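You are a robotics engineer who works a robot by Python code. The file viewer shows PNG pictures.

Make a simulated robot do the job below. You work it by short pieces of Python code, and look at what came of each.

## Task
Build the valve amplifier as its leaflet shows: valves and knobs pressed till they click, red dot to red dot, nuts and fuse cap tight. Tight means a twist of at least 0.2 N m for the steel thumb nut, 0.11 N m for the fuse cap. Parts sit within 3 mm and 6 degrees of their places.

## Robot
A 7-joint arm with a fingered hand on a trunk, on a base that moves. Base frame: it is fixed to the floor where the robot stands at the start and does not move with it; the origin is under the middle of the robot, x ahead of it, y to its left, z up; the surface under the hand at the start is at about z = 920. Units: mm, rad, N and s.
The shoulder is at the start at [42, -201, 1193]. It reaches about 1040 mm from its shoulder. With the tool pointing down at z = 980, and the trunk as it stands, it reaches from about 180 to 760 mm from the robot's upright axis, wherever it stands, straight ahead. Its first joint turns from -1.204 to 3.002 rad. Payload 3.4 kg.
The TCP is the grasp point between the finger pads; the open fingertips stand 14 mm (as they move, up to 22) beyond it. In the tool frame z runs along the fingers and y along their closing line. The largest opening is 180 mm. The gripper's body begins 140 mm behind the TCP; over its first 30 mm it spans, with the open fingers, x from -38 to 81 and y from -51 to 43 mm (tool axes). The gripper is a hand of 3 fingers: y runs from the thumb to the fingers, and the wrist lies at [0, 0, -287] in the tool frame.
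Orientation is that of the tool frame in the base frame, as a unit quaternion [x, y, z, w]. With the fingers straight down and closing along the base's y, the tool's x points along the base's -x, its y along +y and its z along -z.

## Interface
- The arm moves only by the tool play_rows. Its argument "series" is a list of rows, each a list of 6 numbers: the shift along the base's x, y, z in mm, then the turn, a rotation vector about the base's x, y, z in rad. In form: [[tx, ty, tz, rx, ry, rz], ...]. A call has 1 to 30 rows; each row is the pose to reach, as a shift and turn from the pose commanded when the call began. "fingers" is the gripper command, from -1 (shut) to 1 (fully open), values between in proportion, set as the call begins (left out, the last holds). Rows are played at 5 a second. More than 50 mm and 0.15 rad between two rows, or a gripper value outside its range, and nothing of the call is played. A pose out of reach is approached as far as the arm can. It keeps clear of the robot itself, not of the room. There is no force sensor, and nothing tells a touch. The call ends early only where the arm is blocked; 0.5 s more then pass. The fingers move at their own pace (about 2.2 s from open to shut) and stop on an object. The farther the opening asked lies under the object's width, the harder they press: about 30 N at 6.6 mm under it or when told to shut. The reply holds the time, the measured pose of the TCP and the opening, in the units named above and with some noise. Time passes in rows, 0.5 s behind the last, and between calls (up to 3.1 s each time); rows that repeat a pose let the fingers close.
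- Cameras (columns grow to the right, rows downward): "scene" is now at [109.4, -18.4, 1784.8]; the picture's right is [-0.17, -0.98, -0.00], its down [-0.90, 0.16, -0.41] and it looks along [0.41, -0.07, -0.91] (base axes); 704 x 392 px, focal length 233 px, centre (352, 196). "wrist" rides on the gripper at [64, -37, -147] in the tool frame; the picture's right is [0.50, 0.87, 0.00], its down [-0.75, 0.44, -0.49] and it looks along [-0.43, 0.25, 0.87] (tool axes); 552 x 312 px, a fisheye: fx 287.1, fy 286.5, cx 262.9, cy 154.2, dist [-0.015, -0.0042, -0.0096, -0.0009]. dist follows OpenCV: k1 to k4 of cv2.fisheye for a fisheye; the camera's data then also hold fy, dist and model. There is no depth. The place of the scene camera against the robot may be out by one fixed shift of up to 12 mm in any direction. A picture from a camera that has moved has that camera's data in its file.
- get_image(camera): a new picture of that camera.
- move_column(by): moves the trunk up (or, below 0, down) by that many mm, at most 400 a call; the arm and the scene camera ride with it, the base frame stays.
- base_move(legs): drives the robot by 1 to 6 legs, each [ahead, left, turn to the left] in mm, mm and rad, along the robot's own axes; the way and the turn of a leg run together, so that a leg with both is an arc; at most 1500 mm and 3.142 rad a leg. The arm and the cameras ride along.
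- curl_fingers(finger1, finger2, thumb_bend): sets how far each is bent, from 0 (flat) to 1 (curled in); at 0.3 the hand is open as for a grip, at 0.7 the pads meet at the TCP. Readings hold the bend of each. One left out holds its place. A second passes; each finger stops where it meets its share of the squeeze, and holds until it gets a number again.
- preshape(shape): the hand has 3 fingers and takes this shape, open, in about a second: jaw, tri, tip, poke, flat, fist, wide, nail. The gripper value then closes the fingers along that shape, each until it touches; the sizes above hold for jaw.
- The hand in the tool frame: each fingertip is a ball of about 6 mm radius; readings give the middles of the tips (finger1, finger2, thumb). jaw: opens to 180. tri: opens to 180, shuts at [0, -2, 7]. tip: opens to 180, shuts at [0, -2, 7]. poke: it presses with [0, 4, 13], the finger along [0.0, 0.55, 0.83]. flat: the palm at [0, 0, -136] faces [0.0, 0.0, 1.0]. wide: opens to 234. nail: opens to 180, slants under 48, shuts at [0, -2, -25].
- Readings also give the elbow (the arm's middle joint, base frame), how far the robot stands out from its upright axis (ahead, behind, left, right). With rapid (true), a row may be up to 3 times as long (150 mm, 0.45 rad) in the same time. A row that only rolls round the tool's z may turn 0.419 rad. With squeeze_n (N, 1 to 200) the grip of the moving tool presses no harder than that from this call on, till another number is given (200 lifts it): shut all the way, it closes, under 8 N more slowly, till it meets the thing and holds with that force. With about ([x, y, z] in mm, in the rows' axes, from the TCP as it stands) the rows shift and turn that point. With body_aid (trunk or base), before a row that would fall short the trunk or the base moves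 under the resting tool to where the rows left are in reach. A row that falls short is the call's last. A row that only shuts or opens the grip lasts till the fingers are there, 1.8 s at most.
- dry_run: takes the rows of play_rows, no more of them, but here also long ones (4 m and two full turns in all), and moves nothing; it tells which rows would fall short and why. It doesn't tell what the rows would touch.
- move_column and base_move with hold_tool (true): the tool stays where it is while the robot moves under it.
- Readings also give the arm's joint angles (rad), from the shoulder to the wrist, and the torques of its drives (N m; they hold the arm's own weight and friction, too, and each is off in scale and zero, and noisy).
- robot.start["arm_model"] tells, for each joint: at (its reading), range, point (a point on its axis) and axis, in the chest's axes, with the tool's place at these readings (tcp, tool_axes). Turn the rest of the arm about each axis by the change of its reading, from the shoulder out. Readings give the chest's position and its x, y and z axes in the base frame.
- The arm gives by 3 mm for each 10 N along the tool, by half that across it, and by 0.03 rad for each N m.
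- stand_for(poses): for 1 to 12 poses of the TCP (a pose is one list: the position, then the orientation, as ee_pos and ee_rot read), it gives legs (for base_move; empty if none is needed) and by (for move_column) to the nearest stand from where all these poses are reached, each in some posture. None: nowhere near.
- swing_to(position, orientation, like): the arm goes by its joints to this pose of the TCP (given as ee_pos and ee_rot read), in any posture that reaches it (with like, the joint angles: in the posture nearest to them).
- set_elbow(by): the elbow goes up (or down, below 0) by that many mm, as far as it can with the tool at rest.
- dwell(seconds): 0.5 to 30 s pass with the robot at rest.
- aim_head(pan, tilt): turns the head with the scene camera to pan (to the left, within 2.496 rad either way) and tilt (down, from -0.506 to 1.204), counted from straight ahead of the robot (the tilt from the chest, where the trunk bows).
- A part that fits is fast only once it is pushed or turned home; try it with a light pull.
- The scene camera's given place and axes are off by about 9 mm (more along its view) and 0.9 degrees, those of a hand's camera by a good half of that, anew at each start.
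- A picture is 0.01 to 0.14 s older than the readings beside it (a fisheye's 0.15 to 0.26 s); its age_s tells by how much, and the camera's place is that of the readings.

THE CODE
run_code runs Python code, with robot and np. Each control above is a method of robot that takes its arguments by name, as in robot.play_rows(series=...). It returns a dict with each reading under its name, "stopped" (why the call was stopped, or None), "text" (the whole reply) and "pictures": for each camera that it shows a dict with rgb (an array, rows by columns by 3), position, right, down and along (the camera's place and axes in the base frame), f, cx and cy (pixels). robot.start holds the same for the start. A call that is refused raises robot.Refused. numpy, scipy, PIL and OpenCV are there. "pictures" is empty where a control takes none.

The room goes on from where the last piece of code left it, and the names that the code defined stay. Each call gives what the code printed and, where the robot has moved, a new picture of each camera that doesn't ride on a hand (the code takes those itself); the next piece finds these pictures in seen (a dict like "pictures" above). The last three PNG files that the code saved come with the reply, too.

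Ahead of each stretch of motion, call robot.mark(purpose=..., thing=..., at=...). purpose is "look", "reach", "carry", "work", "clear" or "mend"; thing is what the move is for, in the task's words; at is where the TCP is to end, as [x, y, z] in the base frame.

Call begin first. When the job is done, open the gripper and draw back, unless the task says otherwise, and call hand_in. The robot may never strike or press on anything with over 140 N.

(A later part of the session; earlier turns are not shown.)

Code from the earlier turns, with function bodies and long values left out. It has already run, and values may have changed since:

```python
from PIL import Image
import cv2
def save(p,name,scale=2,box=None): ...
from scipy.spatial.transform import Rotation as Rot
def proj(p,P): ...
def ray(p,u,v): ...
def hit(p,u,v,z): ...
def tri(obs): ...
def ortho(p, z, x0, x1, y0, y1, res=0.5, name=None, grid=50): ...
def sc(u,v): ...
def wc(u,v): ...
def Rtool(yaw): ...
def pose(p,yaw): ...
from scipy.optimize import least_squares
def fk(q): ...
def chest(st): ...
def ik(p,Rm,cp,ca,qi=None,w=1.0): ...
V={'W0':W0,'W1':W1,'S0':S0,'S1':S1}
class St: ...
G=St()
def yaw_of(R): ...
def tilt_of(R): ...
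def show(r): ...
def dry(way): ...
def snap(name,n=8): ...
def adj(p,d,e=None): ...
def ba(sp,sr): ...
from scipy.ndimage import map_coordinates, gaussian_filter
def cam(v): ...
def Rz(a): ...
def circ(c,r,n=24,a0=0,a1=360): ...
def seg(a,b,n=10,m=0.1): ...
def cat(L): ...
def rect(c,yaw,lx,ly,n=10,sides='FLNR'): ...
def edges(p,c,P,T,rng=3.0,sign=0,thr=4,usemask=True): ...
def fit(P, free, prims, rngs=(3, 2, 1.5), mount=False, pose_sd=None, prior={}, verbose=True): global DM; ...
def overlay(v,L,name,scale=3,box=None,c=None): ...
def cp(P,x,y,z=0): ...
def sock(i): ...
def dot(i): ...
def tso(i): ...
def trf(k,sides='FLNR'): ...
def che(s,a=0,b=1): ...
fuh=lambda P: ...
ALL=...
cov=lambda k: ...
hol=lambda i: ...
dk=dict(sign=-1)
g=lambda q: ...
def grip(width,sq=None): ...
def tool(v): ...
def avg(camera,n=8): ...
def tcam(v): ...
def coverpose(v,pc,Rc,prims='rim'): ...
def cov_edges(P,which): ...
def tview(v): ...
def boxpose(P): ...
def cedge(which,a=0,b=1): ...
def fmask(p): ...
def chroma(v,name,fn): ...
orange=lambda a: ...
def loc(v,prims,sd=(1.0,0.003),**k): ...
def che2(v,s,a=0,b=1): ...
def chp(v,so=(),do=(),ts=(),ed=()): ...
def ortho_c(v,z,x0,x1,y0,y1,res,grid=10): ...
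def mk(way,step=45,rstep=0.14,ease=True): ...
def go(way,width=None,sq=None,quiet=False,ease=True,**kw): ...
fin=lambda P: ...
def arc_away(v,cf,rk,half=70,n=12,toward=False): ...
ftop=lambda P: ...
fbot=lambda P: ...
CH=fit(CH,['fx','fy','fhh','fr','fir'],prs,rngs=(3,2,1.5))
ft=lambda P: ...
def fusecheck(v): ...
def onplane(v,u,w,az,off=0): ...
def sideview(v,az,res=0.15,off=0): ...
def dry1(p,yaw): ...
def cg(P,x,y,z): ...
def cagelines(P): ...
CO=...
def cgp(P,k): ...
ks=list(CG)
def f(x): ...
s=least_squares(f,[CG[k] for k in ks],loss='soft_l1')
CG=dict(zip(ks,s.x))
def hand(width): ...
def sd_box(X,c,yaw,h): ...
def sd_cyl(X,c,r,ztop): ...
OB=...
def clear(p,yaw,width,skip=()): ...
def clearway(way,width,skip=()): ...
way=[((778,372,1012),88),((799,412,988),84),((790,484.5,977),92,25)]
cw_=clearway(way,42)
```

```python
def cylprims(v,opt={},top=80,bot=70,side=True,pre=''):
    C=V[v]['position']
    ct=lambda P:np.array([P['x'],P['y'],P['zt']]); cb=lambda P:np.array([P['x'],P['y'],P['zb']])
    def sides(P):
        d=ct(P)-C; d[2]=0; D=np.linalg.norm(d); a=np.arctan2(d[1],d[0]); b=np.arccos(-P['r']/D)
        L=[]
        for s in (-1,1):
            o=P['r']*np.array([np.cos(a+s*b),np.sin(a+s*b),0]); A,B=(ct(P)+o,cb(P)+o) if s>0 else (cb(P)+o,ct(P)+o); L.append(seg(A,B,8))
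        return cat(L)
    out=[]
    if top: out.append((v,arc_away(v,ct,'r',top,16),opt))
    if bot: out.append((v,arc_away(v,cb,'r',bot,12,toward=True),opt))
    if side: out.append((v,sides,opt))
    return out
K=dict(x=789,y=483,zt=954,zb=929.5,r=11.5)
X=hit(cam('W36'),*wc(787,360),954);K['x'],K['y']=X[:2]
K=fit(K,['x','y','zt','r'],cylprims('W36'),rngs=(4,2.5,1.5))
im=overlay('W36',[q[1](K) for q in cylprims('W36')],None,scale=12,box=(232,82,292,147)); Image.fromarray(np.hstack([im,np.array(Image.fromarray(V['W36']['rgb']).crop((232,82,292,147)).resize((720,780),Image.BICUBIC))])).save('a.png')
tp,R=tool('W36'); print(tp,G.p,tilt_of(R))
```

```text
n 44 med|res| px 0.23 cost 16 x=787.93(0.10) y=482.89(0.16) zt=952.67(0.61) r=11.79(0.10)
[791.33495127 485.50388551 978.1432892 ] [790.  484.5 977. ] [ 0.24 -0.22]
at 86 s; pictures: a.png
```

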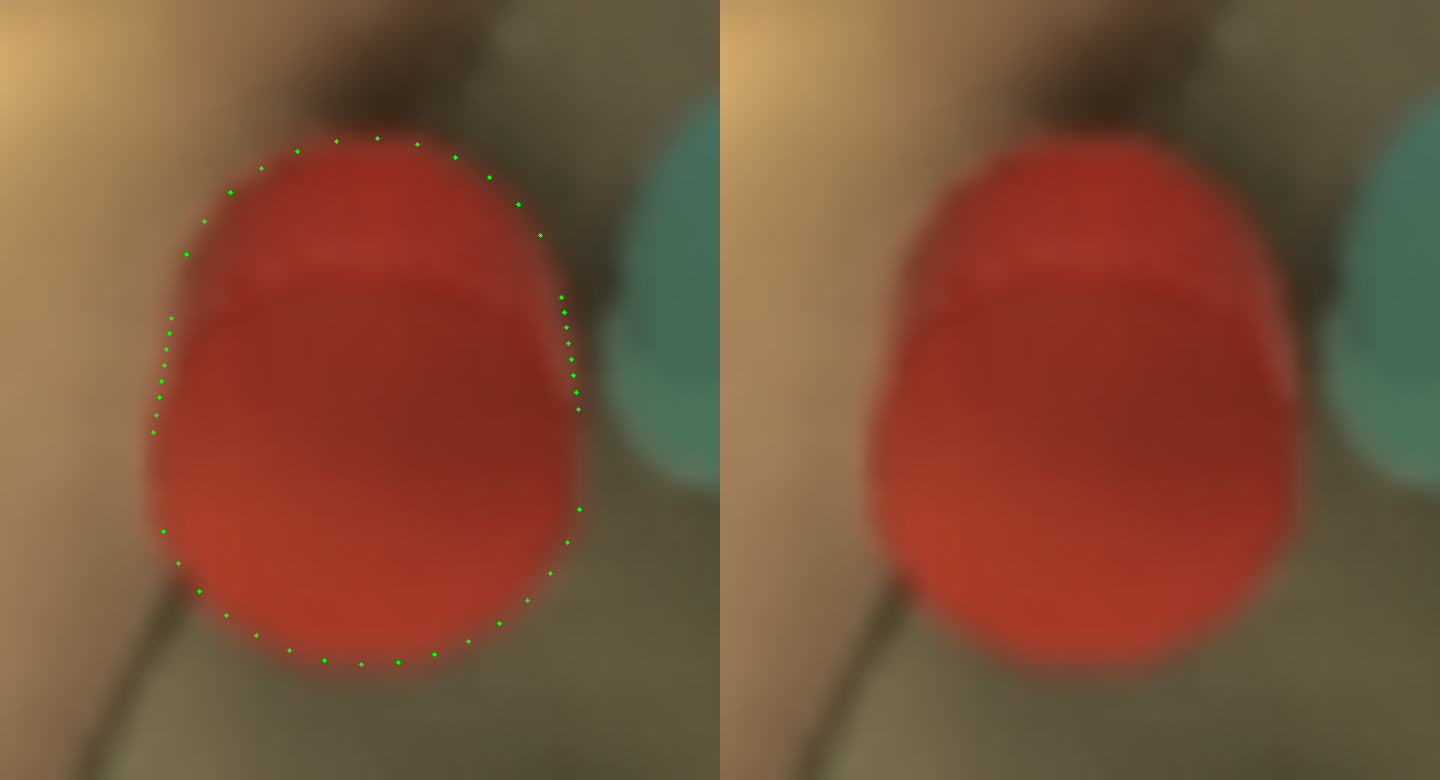

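```python
tgt=G.p+np.array([K['x']-tp[0],K['y']-tp[1],952.5-tp[2]])
r=go([(tgt+[0,0,14],92,12),(tgt,92,7)],width=38)
p=snap('W37'); K2_=fit(K,['x','y','zt'],cylprims('W37'),rngs=(4,2.5,1.5))
tp,R=tool('W37'); q=R.inv().apply(np.array([K2_['x'],K2_['y'],K2_['zt']])-tp); print(q,tilt_of(R))
dv=R.apply([q[0],q[1],0]); dv[2]=0
if np.linalg.norm(dv)>1.0: r=go([(G.p+dv,G.R)])
r=grip(0,15); print(r['fingertips'])
robot.mark(purpose='carry',thing='fuse cap',at=[504,287,1030])
r=go([(G.p+[0,0,22],92,6)]); print(r['fingertips'])
p=snap('W38')
Image.fromarray(np.hstack([np.array(Image.fromarray(V[v]['rgb']).crop((205,85,305,185)).resize((750,750),Image.BICUBIC)) for v in ('W37','W38')])).save('a.png')
```

```text
t 87.8 pos [787.4, 482.8, 952.8] err [0.8 0.9 1.4] yaw 91.9 tilt [ 0.33 -0.16] w 36.1 bend [0.62, 0.62, 0.62] q [ 2.1   0.06 -1.68  0.45 -1.38  1.78  0.44] elb [487.5, 296.3, 1161.7]  
n 44 med|res| px 0.20 cost 11 x=787.73(0.06) y=483.93(0.09) zt=953.38(0.22)
[-2.97040823 -1.76126493 -0.01969965] [ 0.34 -0.15]
t 88.5 pos [788.5, 485.5, 952.2] err [0.2 0.6 0.8] yaw 91.9 tilt [ 0.33 -0.16] w 36.1 bend [0.62, 0.62, 0.62] q [ 2.09  0.04 -1.68  0.41 -1.38  1.78  0.42] elb [482.9, 307.0, 1160.7]  
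t 89.8 pos [788.5, 485.8, 952.2] err [0.2 0.9 0.8] yaw 91.9 tilt [ 0.33 -0.16] w 19.9 bend [0.66, 0.66, 0.66] q [ 2.1   0.04 -1.68  0.41 -1.38  1.78  0.42] elb [482.9, 307.0, 1160.7]  
[[12.4, 7.9, 7.8], [-13.5, 8.8, 6.8], [0.2, -12.8, 6.2]]
t 91.3 pos [790.6, 485.5, 974.5] err [2.3 0.6 1.1] yaw 92.1 tilt [ 0.24 -0.08] w 18.5 bend [0.66, 0.66, 0.66] q [ 2.12 -0.01 -1.68  0.31 -1.38  1.82  0.36] elb [480.8, 324.6, 1170.8]  
[[12.4, 7.9, 7.8], [-13.5, 8.8, 6.8], [0.0, -14.9, 6.8]]
at 91 s; pictures: scene, a.png
```

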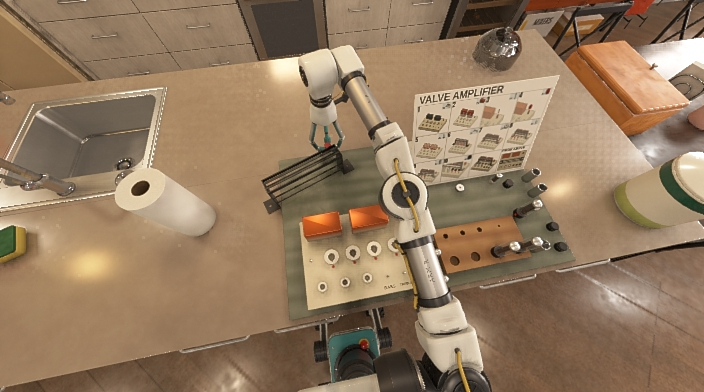

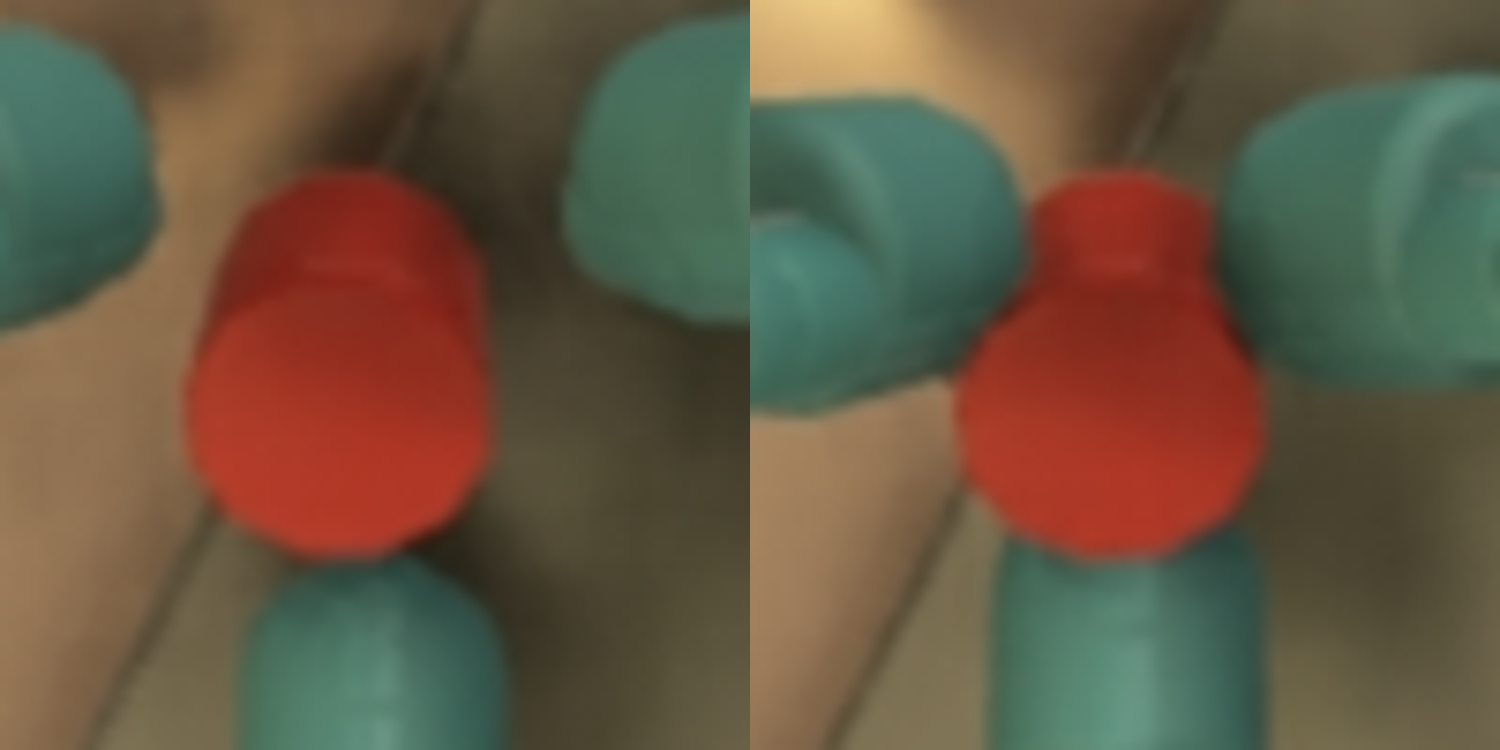

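```python
way=[((799,412,990),84),((778,372,1015),90),((670,345,1060),150)]
print(clearway(way,19)); r=go(way,ease=False)
r=robot.move_column(by=180,hold_tool=True); G.r=r; show(r); print(r['chest position'],r['chest axes'],r['trunk travel left (down, up)'])
T=ftop(CH)
way=[((580,312,1075),230),((T[0],T[1],1050),296)]
print(clearway(way,19)); dry(way)
```

```text
[('cage', 31.3), ('cage', 32.3), ('cage', 27.9), ('cage', 31.3), ('cage', 40.9), ('cage', 41.0), ('cage', 41.4), ('cage', 45.0), ('cage', 53.5), ('cage', 58.9), ('cage', 55.0), ('cage', 54.7)]
t 94.3 pos [670.4, 345.2, 1059.0] err [ 0.4  0.2 -1. ] yaw 150.1 tilt [-0.16  0.28] w 18.6 bend [0.66, 0.66, 0.66] q [ 2.34  0.55 -1.72  1.13 -1.21  1.87 -0.37] elb [427.2, 113.8, 1234.7]  
t 97.6 pos [669.6, 346.2, 1057.7] err [-0.4  1.2 -2.3] yaw 150.0 tilt [0.03 0.11] w 18.9 bend [0.67, 0.66, 0.66] q [ 1.91  0.54 -1.85  1.14 -1.29  1.57 -0.41] elb [399.9, 112.2, 1338.9]  
[26.9, 452.4, 1245.8] [[0.9967, 0.0708, -0.0389], [-0.0707, 0.9975, 0.0038], [0.039, -0.0011, 0.9992]] [-351.0, 192.0]
[('cage', 56.3), ('cage', 60.3), ('cage', 67.6), ('v3', 63.2), ('v3', 57.7), ('v3', 53.3), ('v3', 50.0), ('v3', 47.8), ('v3', 46.7), ('covR', 41.4), ('covR', 34.4), ('covR', 29.9), ('covR', 28.7), ('covR', 29.0), ('covR', 28.0), ('covR', 21.0), ('covR', 17.5), ('covR', 16.5), ('covR', 15.9)]
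22 every row is in reach
fingertips at the last pose, as now bent (base frame): [[505.0, 303.0, 1043.0], [518.0, 279.0, 1043.0], [491.0, 281.0, 1043.0]]
at 98 s; pictures: scene
```

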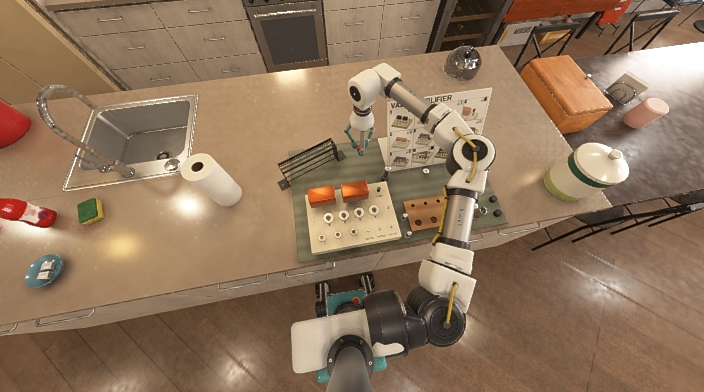

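```python
way=[((580,312,1075),230),((T[0],T[1],1043),296)]
r=go(way); print([l for l in r['text'].split('\n') if 'allow' in l])
p=snap('W39'); overlay('W39',[f(CH) for f in ALL],'a.png'); save(p,'b.png',9,(205,80,305,180))
```

```text
t 103.2 pos [505.0, 287.9, 1042.6] err [ 1.2  1.2 -0.4] yaw -64.2 tilt [-0.19  0.12] w 18.9 bend [0.67, 0.66, 0.66] q [ 1.88  0.93 -1.7   1.81 -1.39  1.62 -2.65] elb [319.8, -15.5, 1310.2]  
["joints allow a turn about the tool's z of: [5.76, -0.349]"]
at 103 s; pictures: scene, a.png, b.png
```

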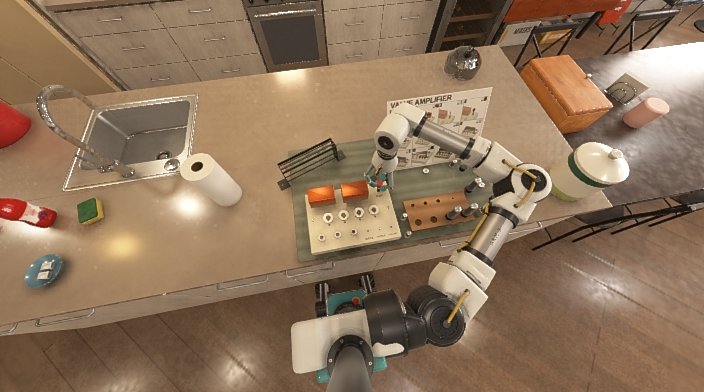

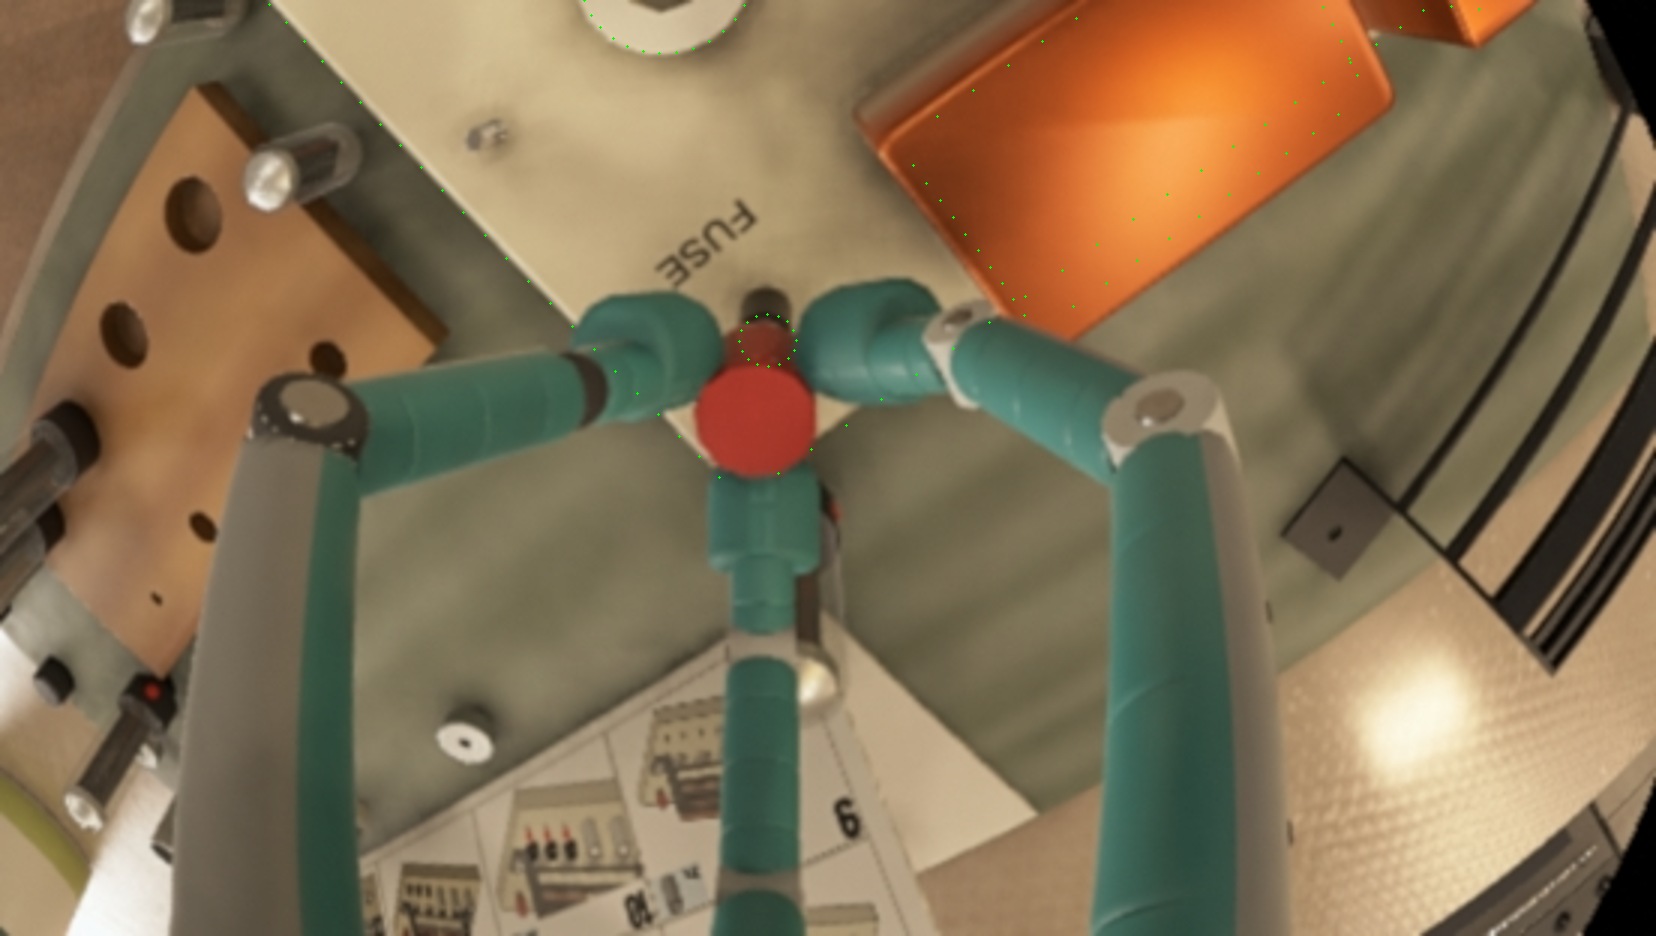

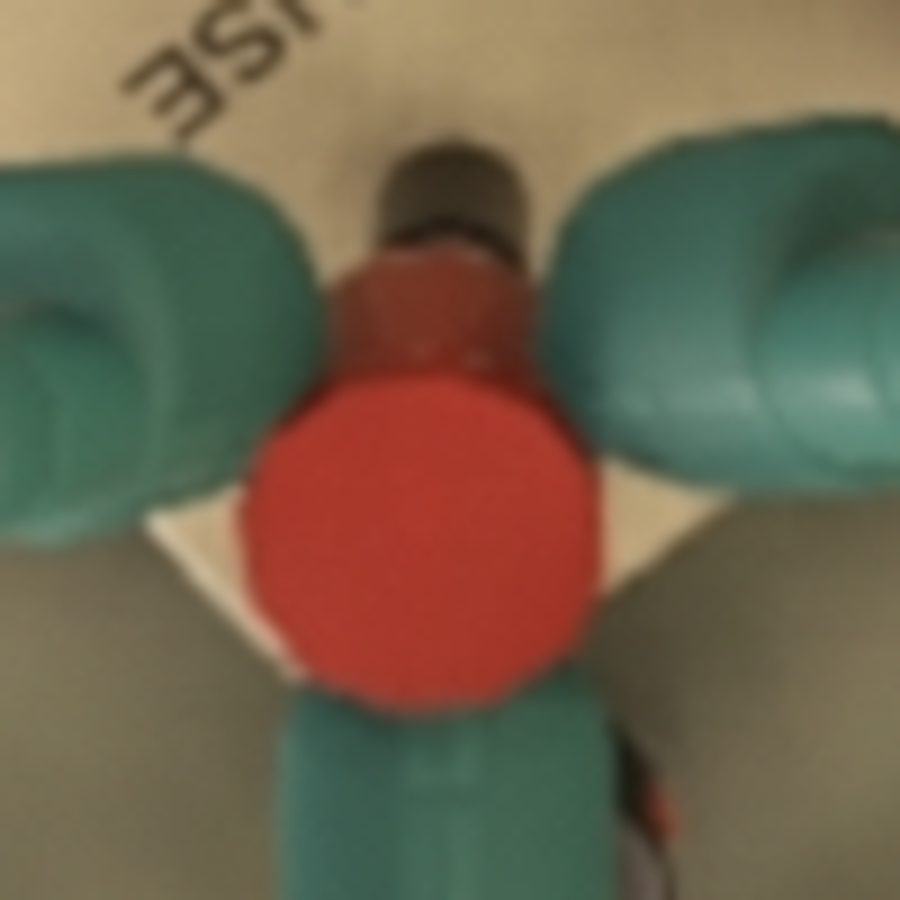

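```python
def avg(camera,n=8):
    get=lambda:robot.get_image(camera=camera)['pictures'][camera]
    def sig(q):
        g=gaussian_filter(q['rgb'].astype(np.float32).mean(2),2.0); return g/g.mean()*100
    q=get(); g=sig(q); k=1
    for i in range(25):
        q2=get(); g2=sig(q2); k+=1
        same=np.abs(q2['position']-q['position']).max()<0.05 and (np.abs(g2-g)>8).sum()<60; q,g=q2,g2
        if same: break
    ps=[q]+[get() for i in range(n-1)]
    p=dict(ps[-1]); p['rgb']=np.mean([q['rgb'].astype(float) for q in ps],0).round().astype(np.uint8); p['ntaken']=k
    return p
v='W39'; p=snap(v); print(p['ntaken'])
loc(v,[q[1:] for q in chp(v,(1,),(),(),[('R',.3,.8)])]+[(arc_away(v,fbot,'fr',80,toward=True),dk)],rngs=(4,2.5,1.5),sd=(1.2,0.002))
c=cam(v); cz=c['position'][2]
red=lambda a:np.clip((a[...,0]-a[...,1])*2+60,0,255)
def capfit(v,K0):
    C=cam(v)['position']
    pr=[(v,lambda P:circ([P['x'],P['y'],P['zt']],P['r'],36),dict(usemask=False)),(v,arc_away(v,lambda P:np.array([P['xb'],P['yb'],P['zt']-23.5]),'r',42,14,toward=True),dict(usemask=False))]
    Q=fit(K0,['x','y','zt','xb','yb'],pr,rngs=(4,2.5,1.5)); return Q,pr
X=hit(c,251.3,139.0,cz-147)
K3,pr=capfit(v,dict(x=X[0],y=X[1],xb=X[0],yb=X[1],zt=cz-147,r=11.8))
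print('top',np.array([K3['x'],K3['y'],K3['zt']])-T,'bot',np.array([K3['xb'],K3['yb']])-T[:2],cz-K3['zt'])
overlay(v,[q[1](K3) for q in pr]+[circ(fbot(CH),CH['fr'])],'a.png',scale=10,box=(215,85,295,170));
```

```text
2
n 36 med|res| px 0.06 cost 2 
W39 [ 0.2809  0.7329 -0.2739  0.0007 -0.0005 -0.0005]
n 50 med|res| px 0.24 cost 31 x=503.85(0.21) y=285.87(0.16) zt=1042.96(0.53) xb=503.88(0.19) yb=286.87(0.22)
top [ 0.08631845 -0.87520014 42.16116122] bot [0.12076206 0.12867601] 147.81492426068576
at 103 s; pictures: a.png
```

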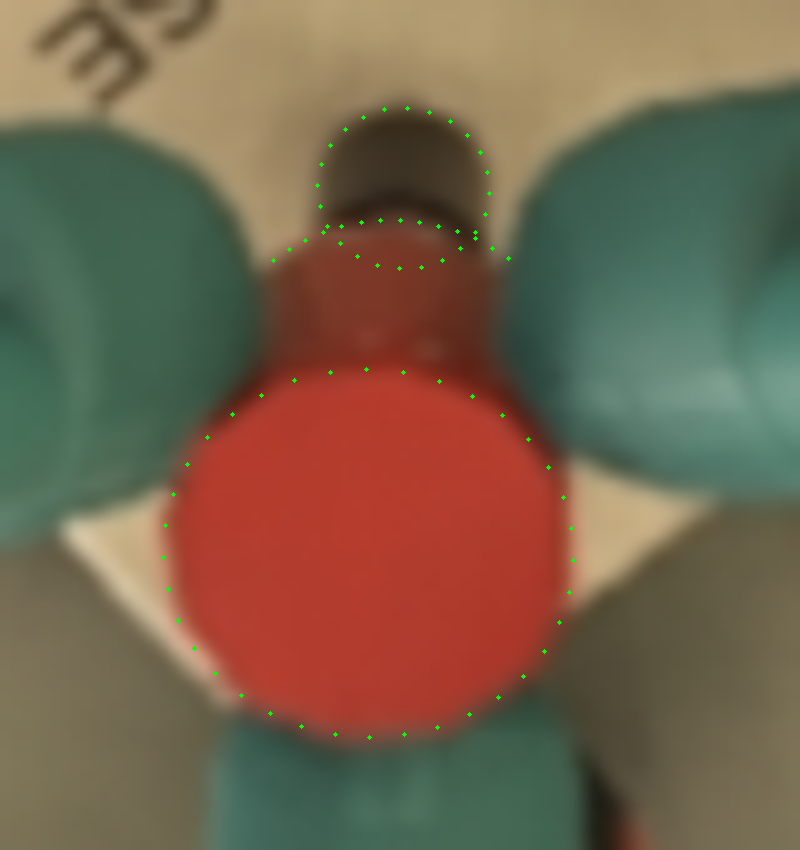

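```python
def capz(v,img='a.png'):
    p=snap(v)
    loc(v,[q[1:] for q in chp(v,(1,),(),(),[('R',.3,.7)])]+[(arc_away(v,fbot,'fr',60,toward=True),dk)],rngs=(4,2.5,1.5),sd=(1.2,0.002),verbose=False)
    c=cam(v); cz=c['position'][2]; X=hit(c,251.3,139.0,cz-147.8)
    K,pr=capfit(v,dict(x=X[0],y=X[1],xb=X[0],yb=X[1],zt=cz-147.8,r=11.8))
    print('top',(np.array([K['x'],K['y'],K['zt']])-T).round(1),'bot',(np.array([K['xb'],K['yb']])-T[:2]).round(1),'cam',(c['position']-T).round(1),round(cz-K['zt'],1))
    overlay(v,[q[1](K) for q in pr]+[circ(fbot(CH),CH['fr'])],img,scale=10,box=(215,85,295,170))
print(G.r['joint torques'])
r=go([(G.p+[0,0.4,-15],G.R,5),(G.p+[0,0.4,-24],G.R,2.5)]); print(r['joint torques'],r['fingertips'])
capz('W40')
```

```text
[23.46, -2.32, 6.38, -2.21, 0.52, 0.06, 0.1]
t 105.4 pos [505.5, 288.7, 1022.4] err [1.7 1.6 3.4] yaw -63.8 tilt [-0.13  0.22] w 19.3 bend [0.67, 0.66, 0.66] q [ 1.85  0.94 -1.71  1.82 -1.42  1.59 -2.66] elb [321.4, -15.6, 1299.1]  
[19.54, -2.27, 5.0, -1.09, 0.51, 0.16, 0.25] [[12.5, 7.0, 7.5], [-13.7, 8.3, 6.2], [0.0, -14.9, 6.8]]
n 49 med|res| px 0.21 cost 33 x=506.72(0.20) y=286.18(0.16) zt=1022.38(0.50) xb=502.66(0.20) yb=287.38(0.26)
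top [ 3.  -0.6 21.6] bot [-1.1  0.6] cam [-55.3  45.1 169.4] 147.8
at 105 s; pictures: scene, a.png
```

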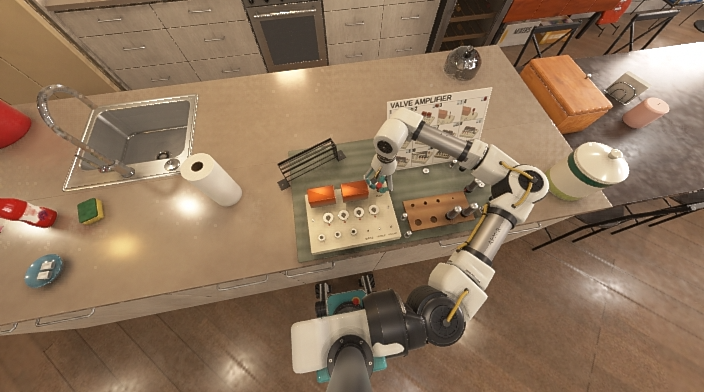

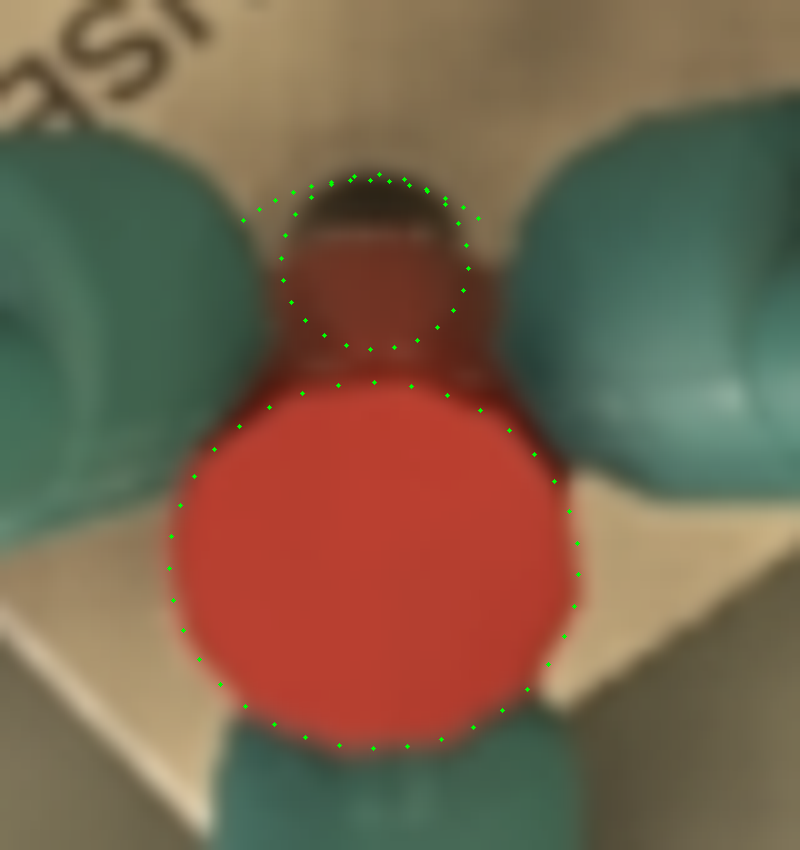

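```python
v='W40'; print((cam('W39')['position']-T).round(1),V[v]['E'])
c=cam(v); hd=c['position']-T; hd[2]=0; hd/=np.linalg.norm(hd)
for vv,uv,zt in [('W39',(215+385/10-.5,85+222/10-.5),42.16),('W40',(215+383/10-.5,85+229/10-.5),21.6)]:
    print(vv,(hit(cam(vv),*uv,T[2]+zt-23.5)-11.8*hd-T).round(1))
overlay(v,[f(CH) for f in ALL]+[che2(v,'R')(CH),che2(v,'F')(CH)],'a.png');
```

```text
[-56.5  45.1 190. ] [ 1.34933651  2.2061289   0.39494496  0.00011919 -0.00085197 -0.00178143]
W39 [-0.6 -1.  18.7]
W40 [ 1.7 -1.  -1.9]
at 105 s; pictures: a.png
```

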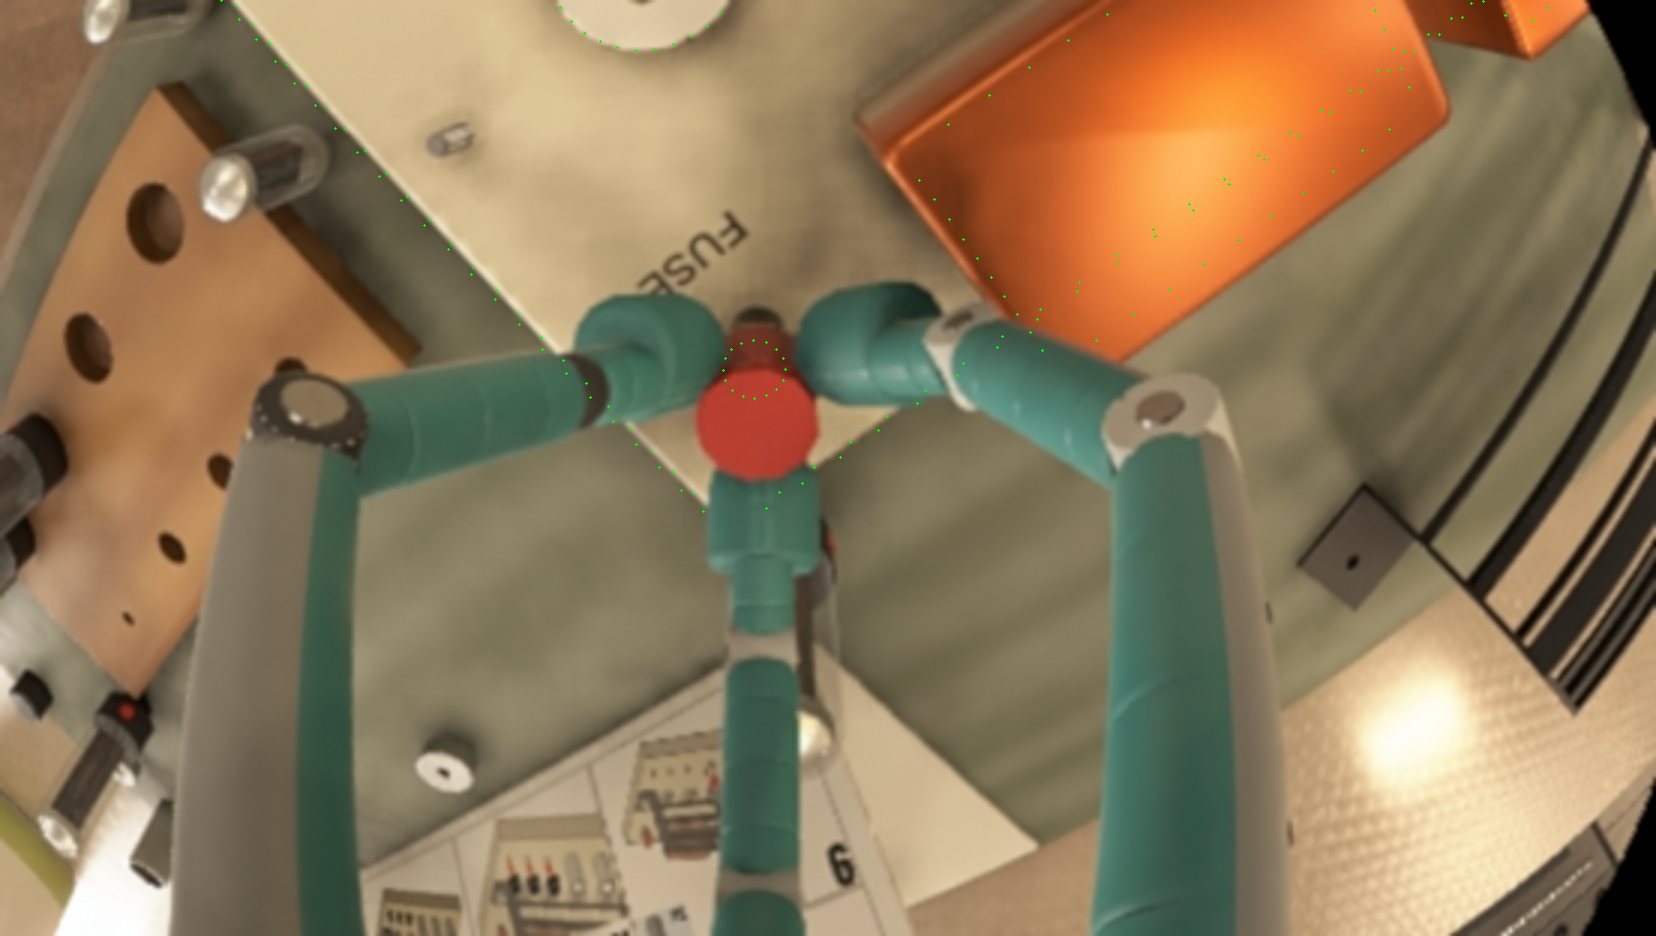

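```python
def patch(c,x0,x1,y0,y1,z=0,res=0.25):
    xs=np.arange(x1,x0,-res); ys=np.arange(y1,y0,-res); X,Y=np.meshgrid(xs,ys,indexing='ij')
    Pw=np.stack([X,Y,np.full_like(X,z)],-1)@Rz(CH['yaw']).T+[CH['x'],CH['y'],CH['z']]
    uv=proj(c,Pw).astype(np.float32); g=np.log(c['rgb'].astype(np.float32)[...,0]+8); im=cv2.remap(g,uv[...,0],uv[...,1],cv2.INTER_CUBIC)
    return im-gaussian_filter(im,10)
REFT=np.mean([patch(cam(v),52,66,-144,-112) for v in ('W23','W29','W22')],0)
def textshift(c,ref=None,box=(52,66,-144,-112),m=5):
    ref=REFT if ref is None else ref
    im=patch(c,box[0]-m,box[1]+m,box[2]-m,box[3]+m); s=cv2.matchTemplate(im.astype(np.float32),ref.astype(np.float32),cv2.TM_CCOEFF_NORMED); i,j=np.unravel_index(s.argmax(),s.shape)
    i=int(np.clip(i,1,s.shape[0]-2)); j=int(np.clip(j,1,s.shape[1]-2))
    di=0.5*(s[i-1,j]-s[i+1,j])/(s[i-1,j]-2*s[i,j]+s[i+1,j]); dj=0.5*(s[i,j-1]-s[i,j+1])/(s[i,j-1]-2*s[i,j]+s[i,j+1])
    return Rz(CH['yaw'])@np.array([m-(i+di)*.25,m-(j+dj)*.25,0]),s.max()
for v in ('W23','W29','W31','W34','W39','W40'): print(v,textshift(cam(v)))
Image.fromarray(np.vstack([ortho_c(v,0,35,95,-175,-70,0.12) for v in ('W23','W40')])).save('a.png')
```

```text
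W23 (array([-0.09419864,  0.0416222 ,  0.        ]), np.float32(0.980994))
W29 (array([ 0.13999478, -0.12306123,  0.        ]), np.float32(0.9756615))
W31 (array([ 0.1987562 , -0.06817589,  0.        ]), np.float32(0.9749175))
W34 (array([ 0.14220579, -0.13569086,  0.        ]), np.float32(0.82645184))
W39 (array([-0.09243467,  0.15813817,  0.        ]), np.float32(0.9271974))
W40 (array([-0.05771783,  0.10871224,  0.        ]), np.float32(0.8184469))
at 105 s; pictures: a.png
```

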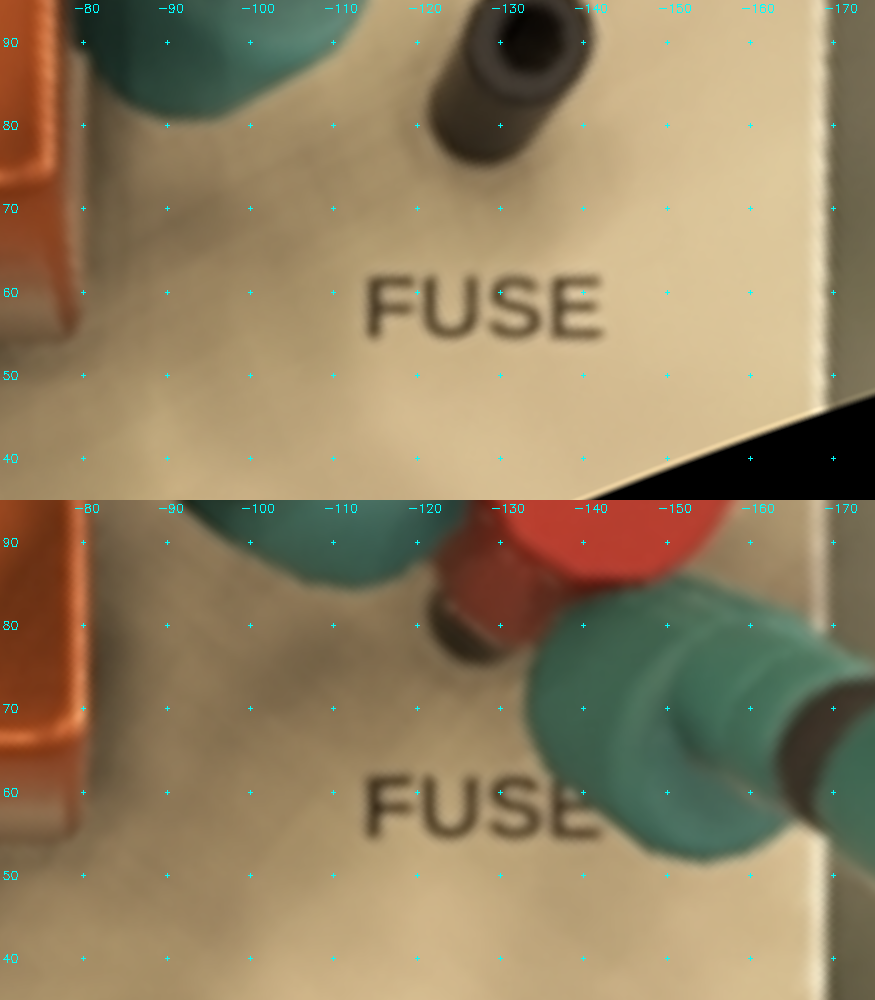

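```python
def capz(v,img='a.png',uv0=(251.6,139.5)):
    p=snap(v); V[v]['E']=np.zeros(6)
    loc(v,[q[1:] for q in chp(v,(1,),(),(),[('R',.3,.7)])],rngs=(4,2.5,1.5),sd=(1.2,0.002),verbose=False)
    sh,sc=textshift(cam(v)); print('text',sh.round(2),sc)
    if sc>0.6: V[v]['E'][:3]-=sh
    c=cam(v); cz=c['position'][2]; X=hit(c,*uv0,cz-147.8)
    rv=chroma(v,v+'r',red)
    pr=[(rv,lambda P:circ([P['x'],P['y'],P['zt']],P['r'],36,*(np.degrees(np.arctan2(*(T-c['position'])[1::-1]))+np.array([-110,110]))),dict(usemask=False,sign=1)),(rv,arc_away(v,lambda P:np.array([P['xb'],P['yb'],P['zt']-23]),'r',42,14,toward=True),dict(usemask=False,sign=1))]
    K=fit(dict(x=X[0],y=X[1],xb=X[0],yb=X[1],zt=cz-147.8,r=11.8),['x','y','xb','yb'],pr,rngs=(3,2,1.5),verbose=False)
    print('top',(np.array([K['x'],K['y'],K['zt']])-T).round(1),'bot',(np.array([K['xb'],K['yb']])-T[:2]).round(1),'cam',(c['position']-T).round(1))
    overlay(v,[q[1](K) for q in pr]+[circ(fbot(CH),CH['fr'])],img,scale=10,box=(215,85,295,170))
robot.mark(purpose='mend',thing='fuse cap',at=[503,288,1019])
r=go([(G.p+[0,0,5],G.R,5),(G.p+[-1.3,0.6,5.5],G.R)]); print(r['joint torques'])
capz('W41')
```

```text
t 106.3 pos [503.1, 287.9, 1023.7] err [ 0.6  0.2 -0.8] yaw -63.8 tilt [-0.19  0.12] w 19.5 bend [0.67, 0.66, 0.66] q [ 1.85  0.94 -1.7   1.83 -1.42  1.6  -2.65] elb [322.3, -15.5, 1302.3]  
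[23.08, -2.53, 6.76, -1.82, 0.55, 0.04, 0.23]
text [-0.05  0.16  0.  ] 0.82427055
top [ 0.3 -1.2 22.9] bot [ 0.3 -0.7] cam [-57.   44.6 170.7]
at 106 s; pictures: scene, a.png
```

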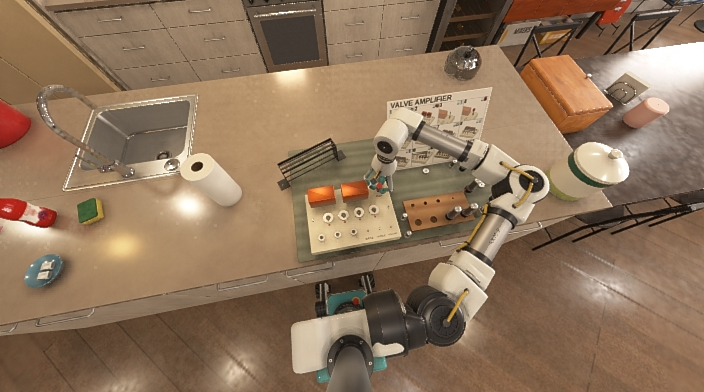

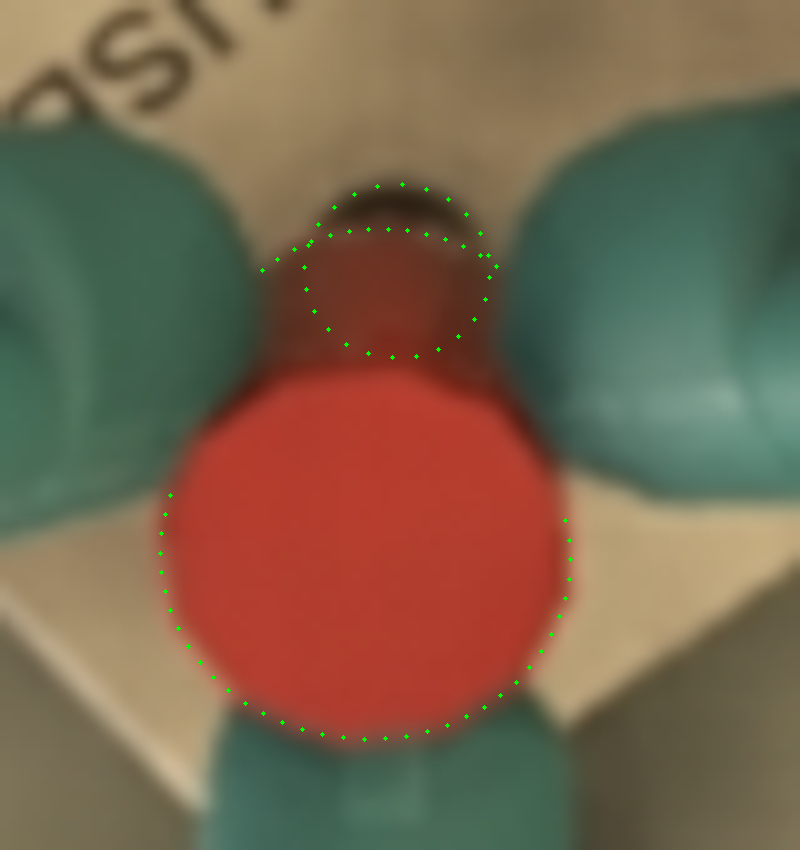

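```python
robot.mark(purpose='work',thing='fuse cap',at=[503,288,1018])
r=go([(G.p+[-0.4,0.9,0],G.R),(G.p+[-0.4,0.9,-5],G.R,1.7)]); print(r['joint torques'])
capz('W42')
```

```text
t 107.6 pos [502.4, 289.7, 1022.4] err [0.3 1.1 2.9] yaw -63.8 tilt [0.01 0.67] w 20.1 bend [0.67, 0.66, 0.65] q [ 1.84  0.94 -1.7   1.83 -1.42  1.59 -2.65] elb [321.6, -17.8, 1298.1]  
[19.02, -2.17, 4.98, -1.58, 0.34, -0.25, 0.06]
text [-0.07  0.1   0.  ] 0.74920595
top [-0.7  0.5 22.3] bot [-0.7  0.7] cam [-57.4  45.9 170.1]
at 108 s; pictures: scene, a.png
```

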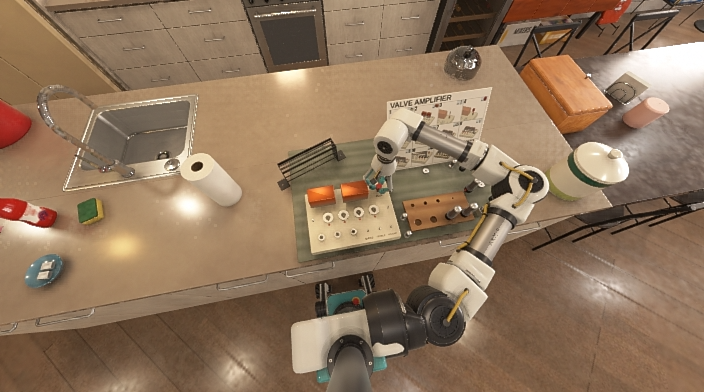

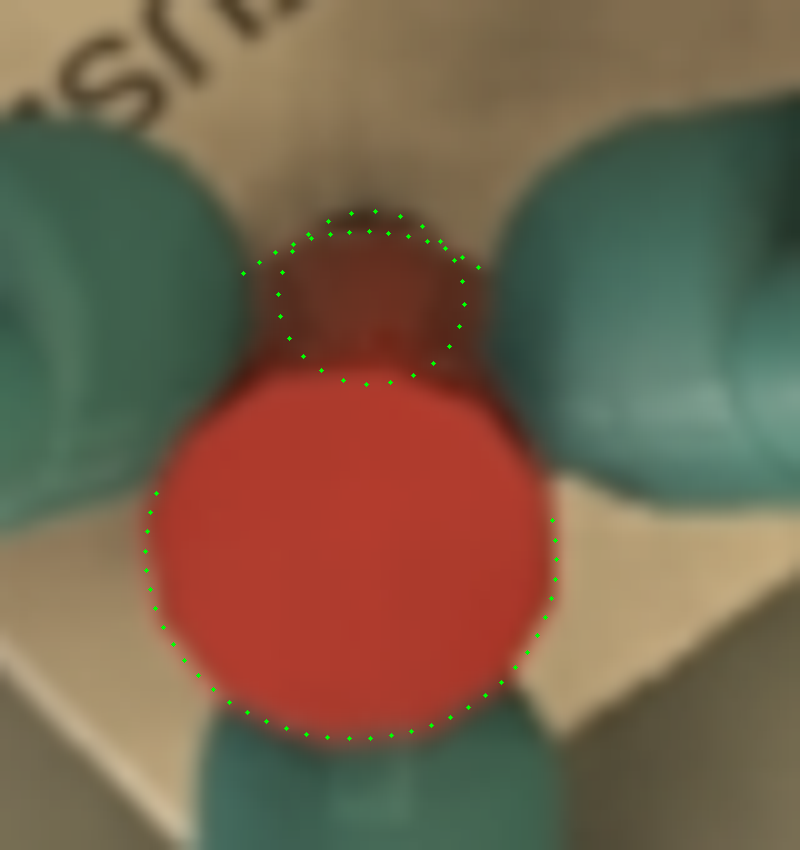

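```python
def jac(r):
    q=np.array(r['joint angles']); ca=np.array(r['chest axes']).T
    P,R,_=fk(q); J=np.zeros((6,7))
    for i in range(7):
        dq=q.copy(); dq[i]+=1e-5; P2,R2,_=fk(dq); J[:3,i]=ca@(P2-P)/1e-5/1000; J[3:,i]=ca@Rot.from_matrix(R2@R.T).as_rotvec()/1e-5
    return J
def wrench(r,r0):
    J=jac(r); dt=np.array(r['joint torques'])-np.array(r0['joint torques']); w=1/np.array([.4,.3,.3,.3,.08,.1,.08])
    A=np.vstack([-J.T*w[:,None],np.diag([.02,.02,.02,1,1,1])]); W=np.linalg.lstsq(A,np.r_[dt*w,np.zeros(6)],rcond=None)[0]
    return W[:3].round(1),W[3:].round(2)
for a,b in [('W40','W39'),('W42','W41'),('W41','W39'),('W21','W22'),('W15','W14')]: print(a,wrench(V[a]['r'],V[b]['r']))
ims=[np.array(Image.fromarray(V[v]['rgb']).crop(b).rotate(an,Image.BICUBIC).resize((700,700),Image.BICUBIC)) for v,b,an in [('W18',(205,245,275,315),200),('W19',(100,180,170,250),200)]]
Image.fromarray(np.hstack(ims)).save('a.png'); save(V['W42'],'b.png',8,(240,60,400,160))
```

```text
W40 (array([ 2.8, -0.2,  6. ]), array([-0.13,  0.45,  0.14]))
W42 (array([-0.3,  0.8,  7.2]), array([-0.66, -0.13, -0.17]))
W41 (array([ 1.2, -0.7,  0.1]), array([0.15, 0.33, 0.13]))
W21 (array([ 1.5, -1.5, 15.6]), array([-0.13,  0.23, -0.05]))
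W15 (array([2.5, 2.7, 7.2]), array([-1.01,  0.54,  0.01]))
at 108 s; pictures: a.png, b.png
```

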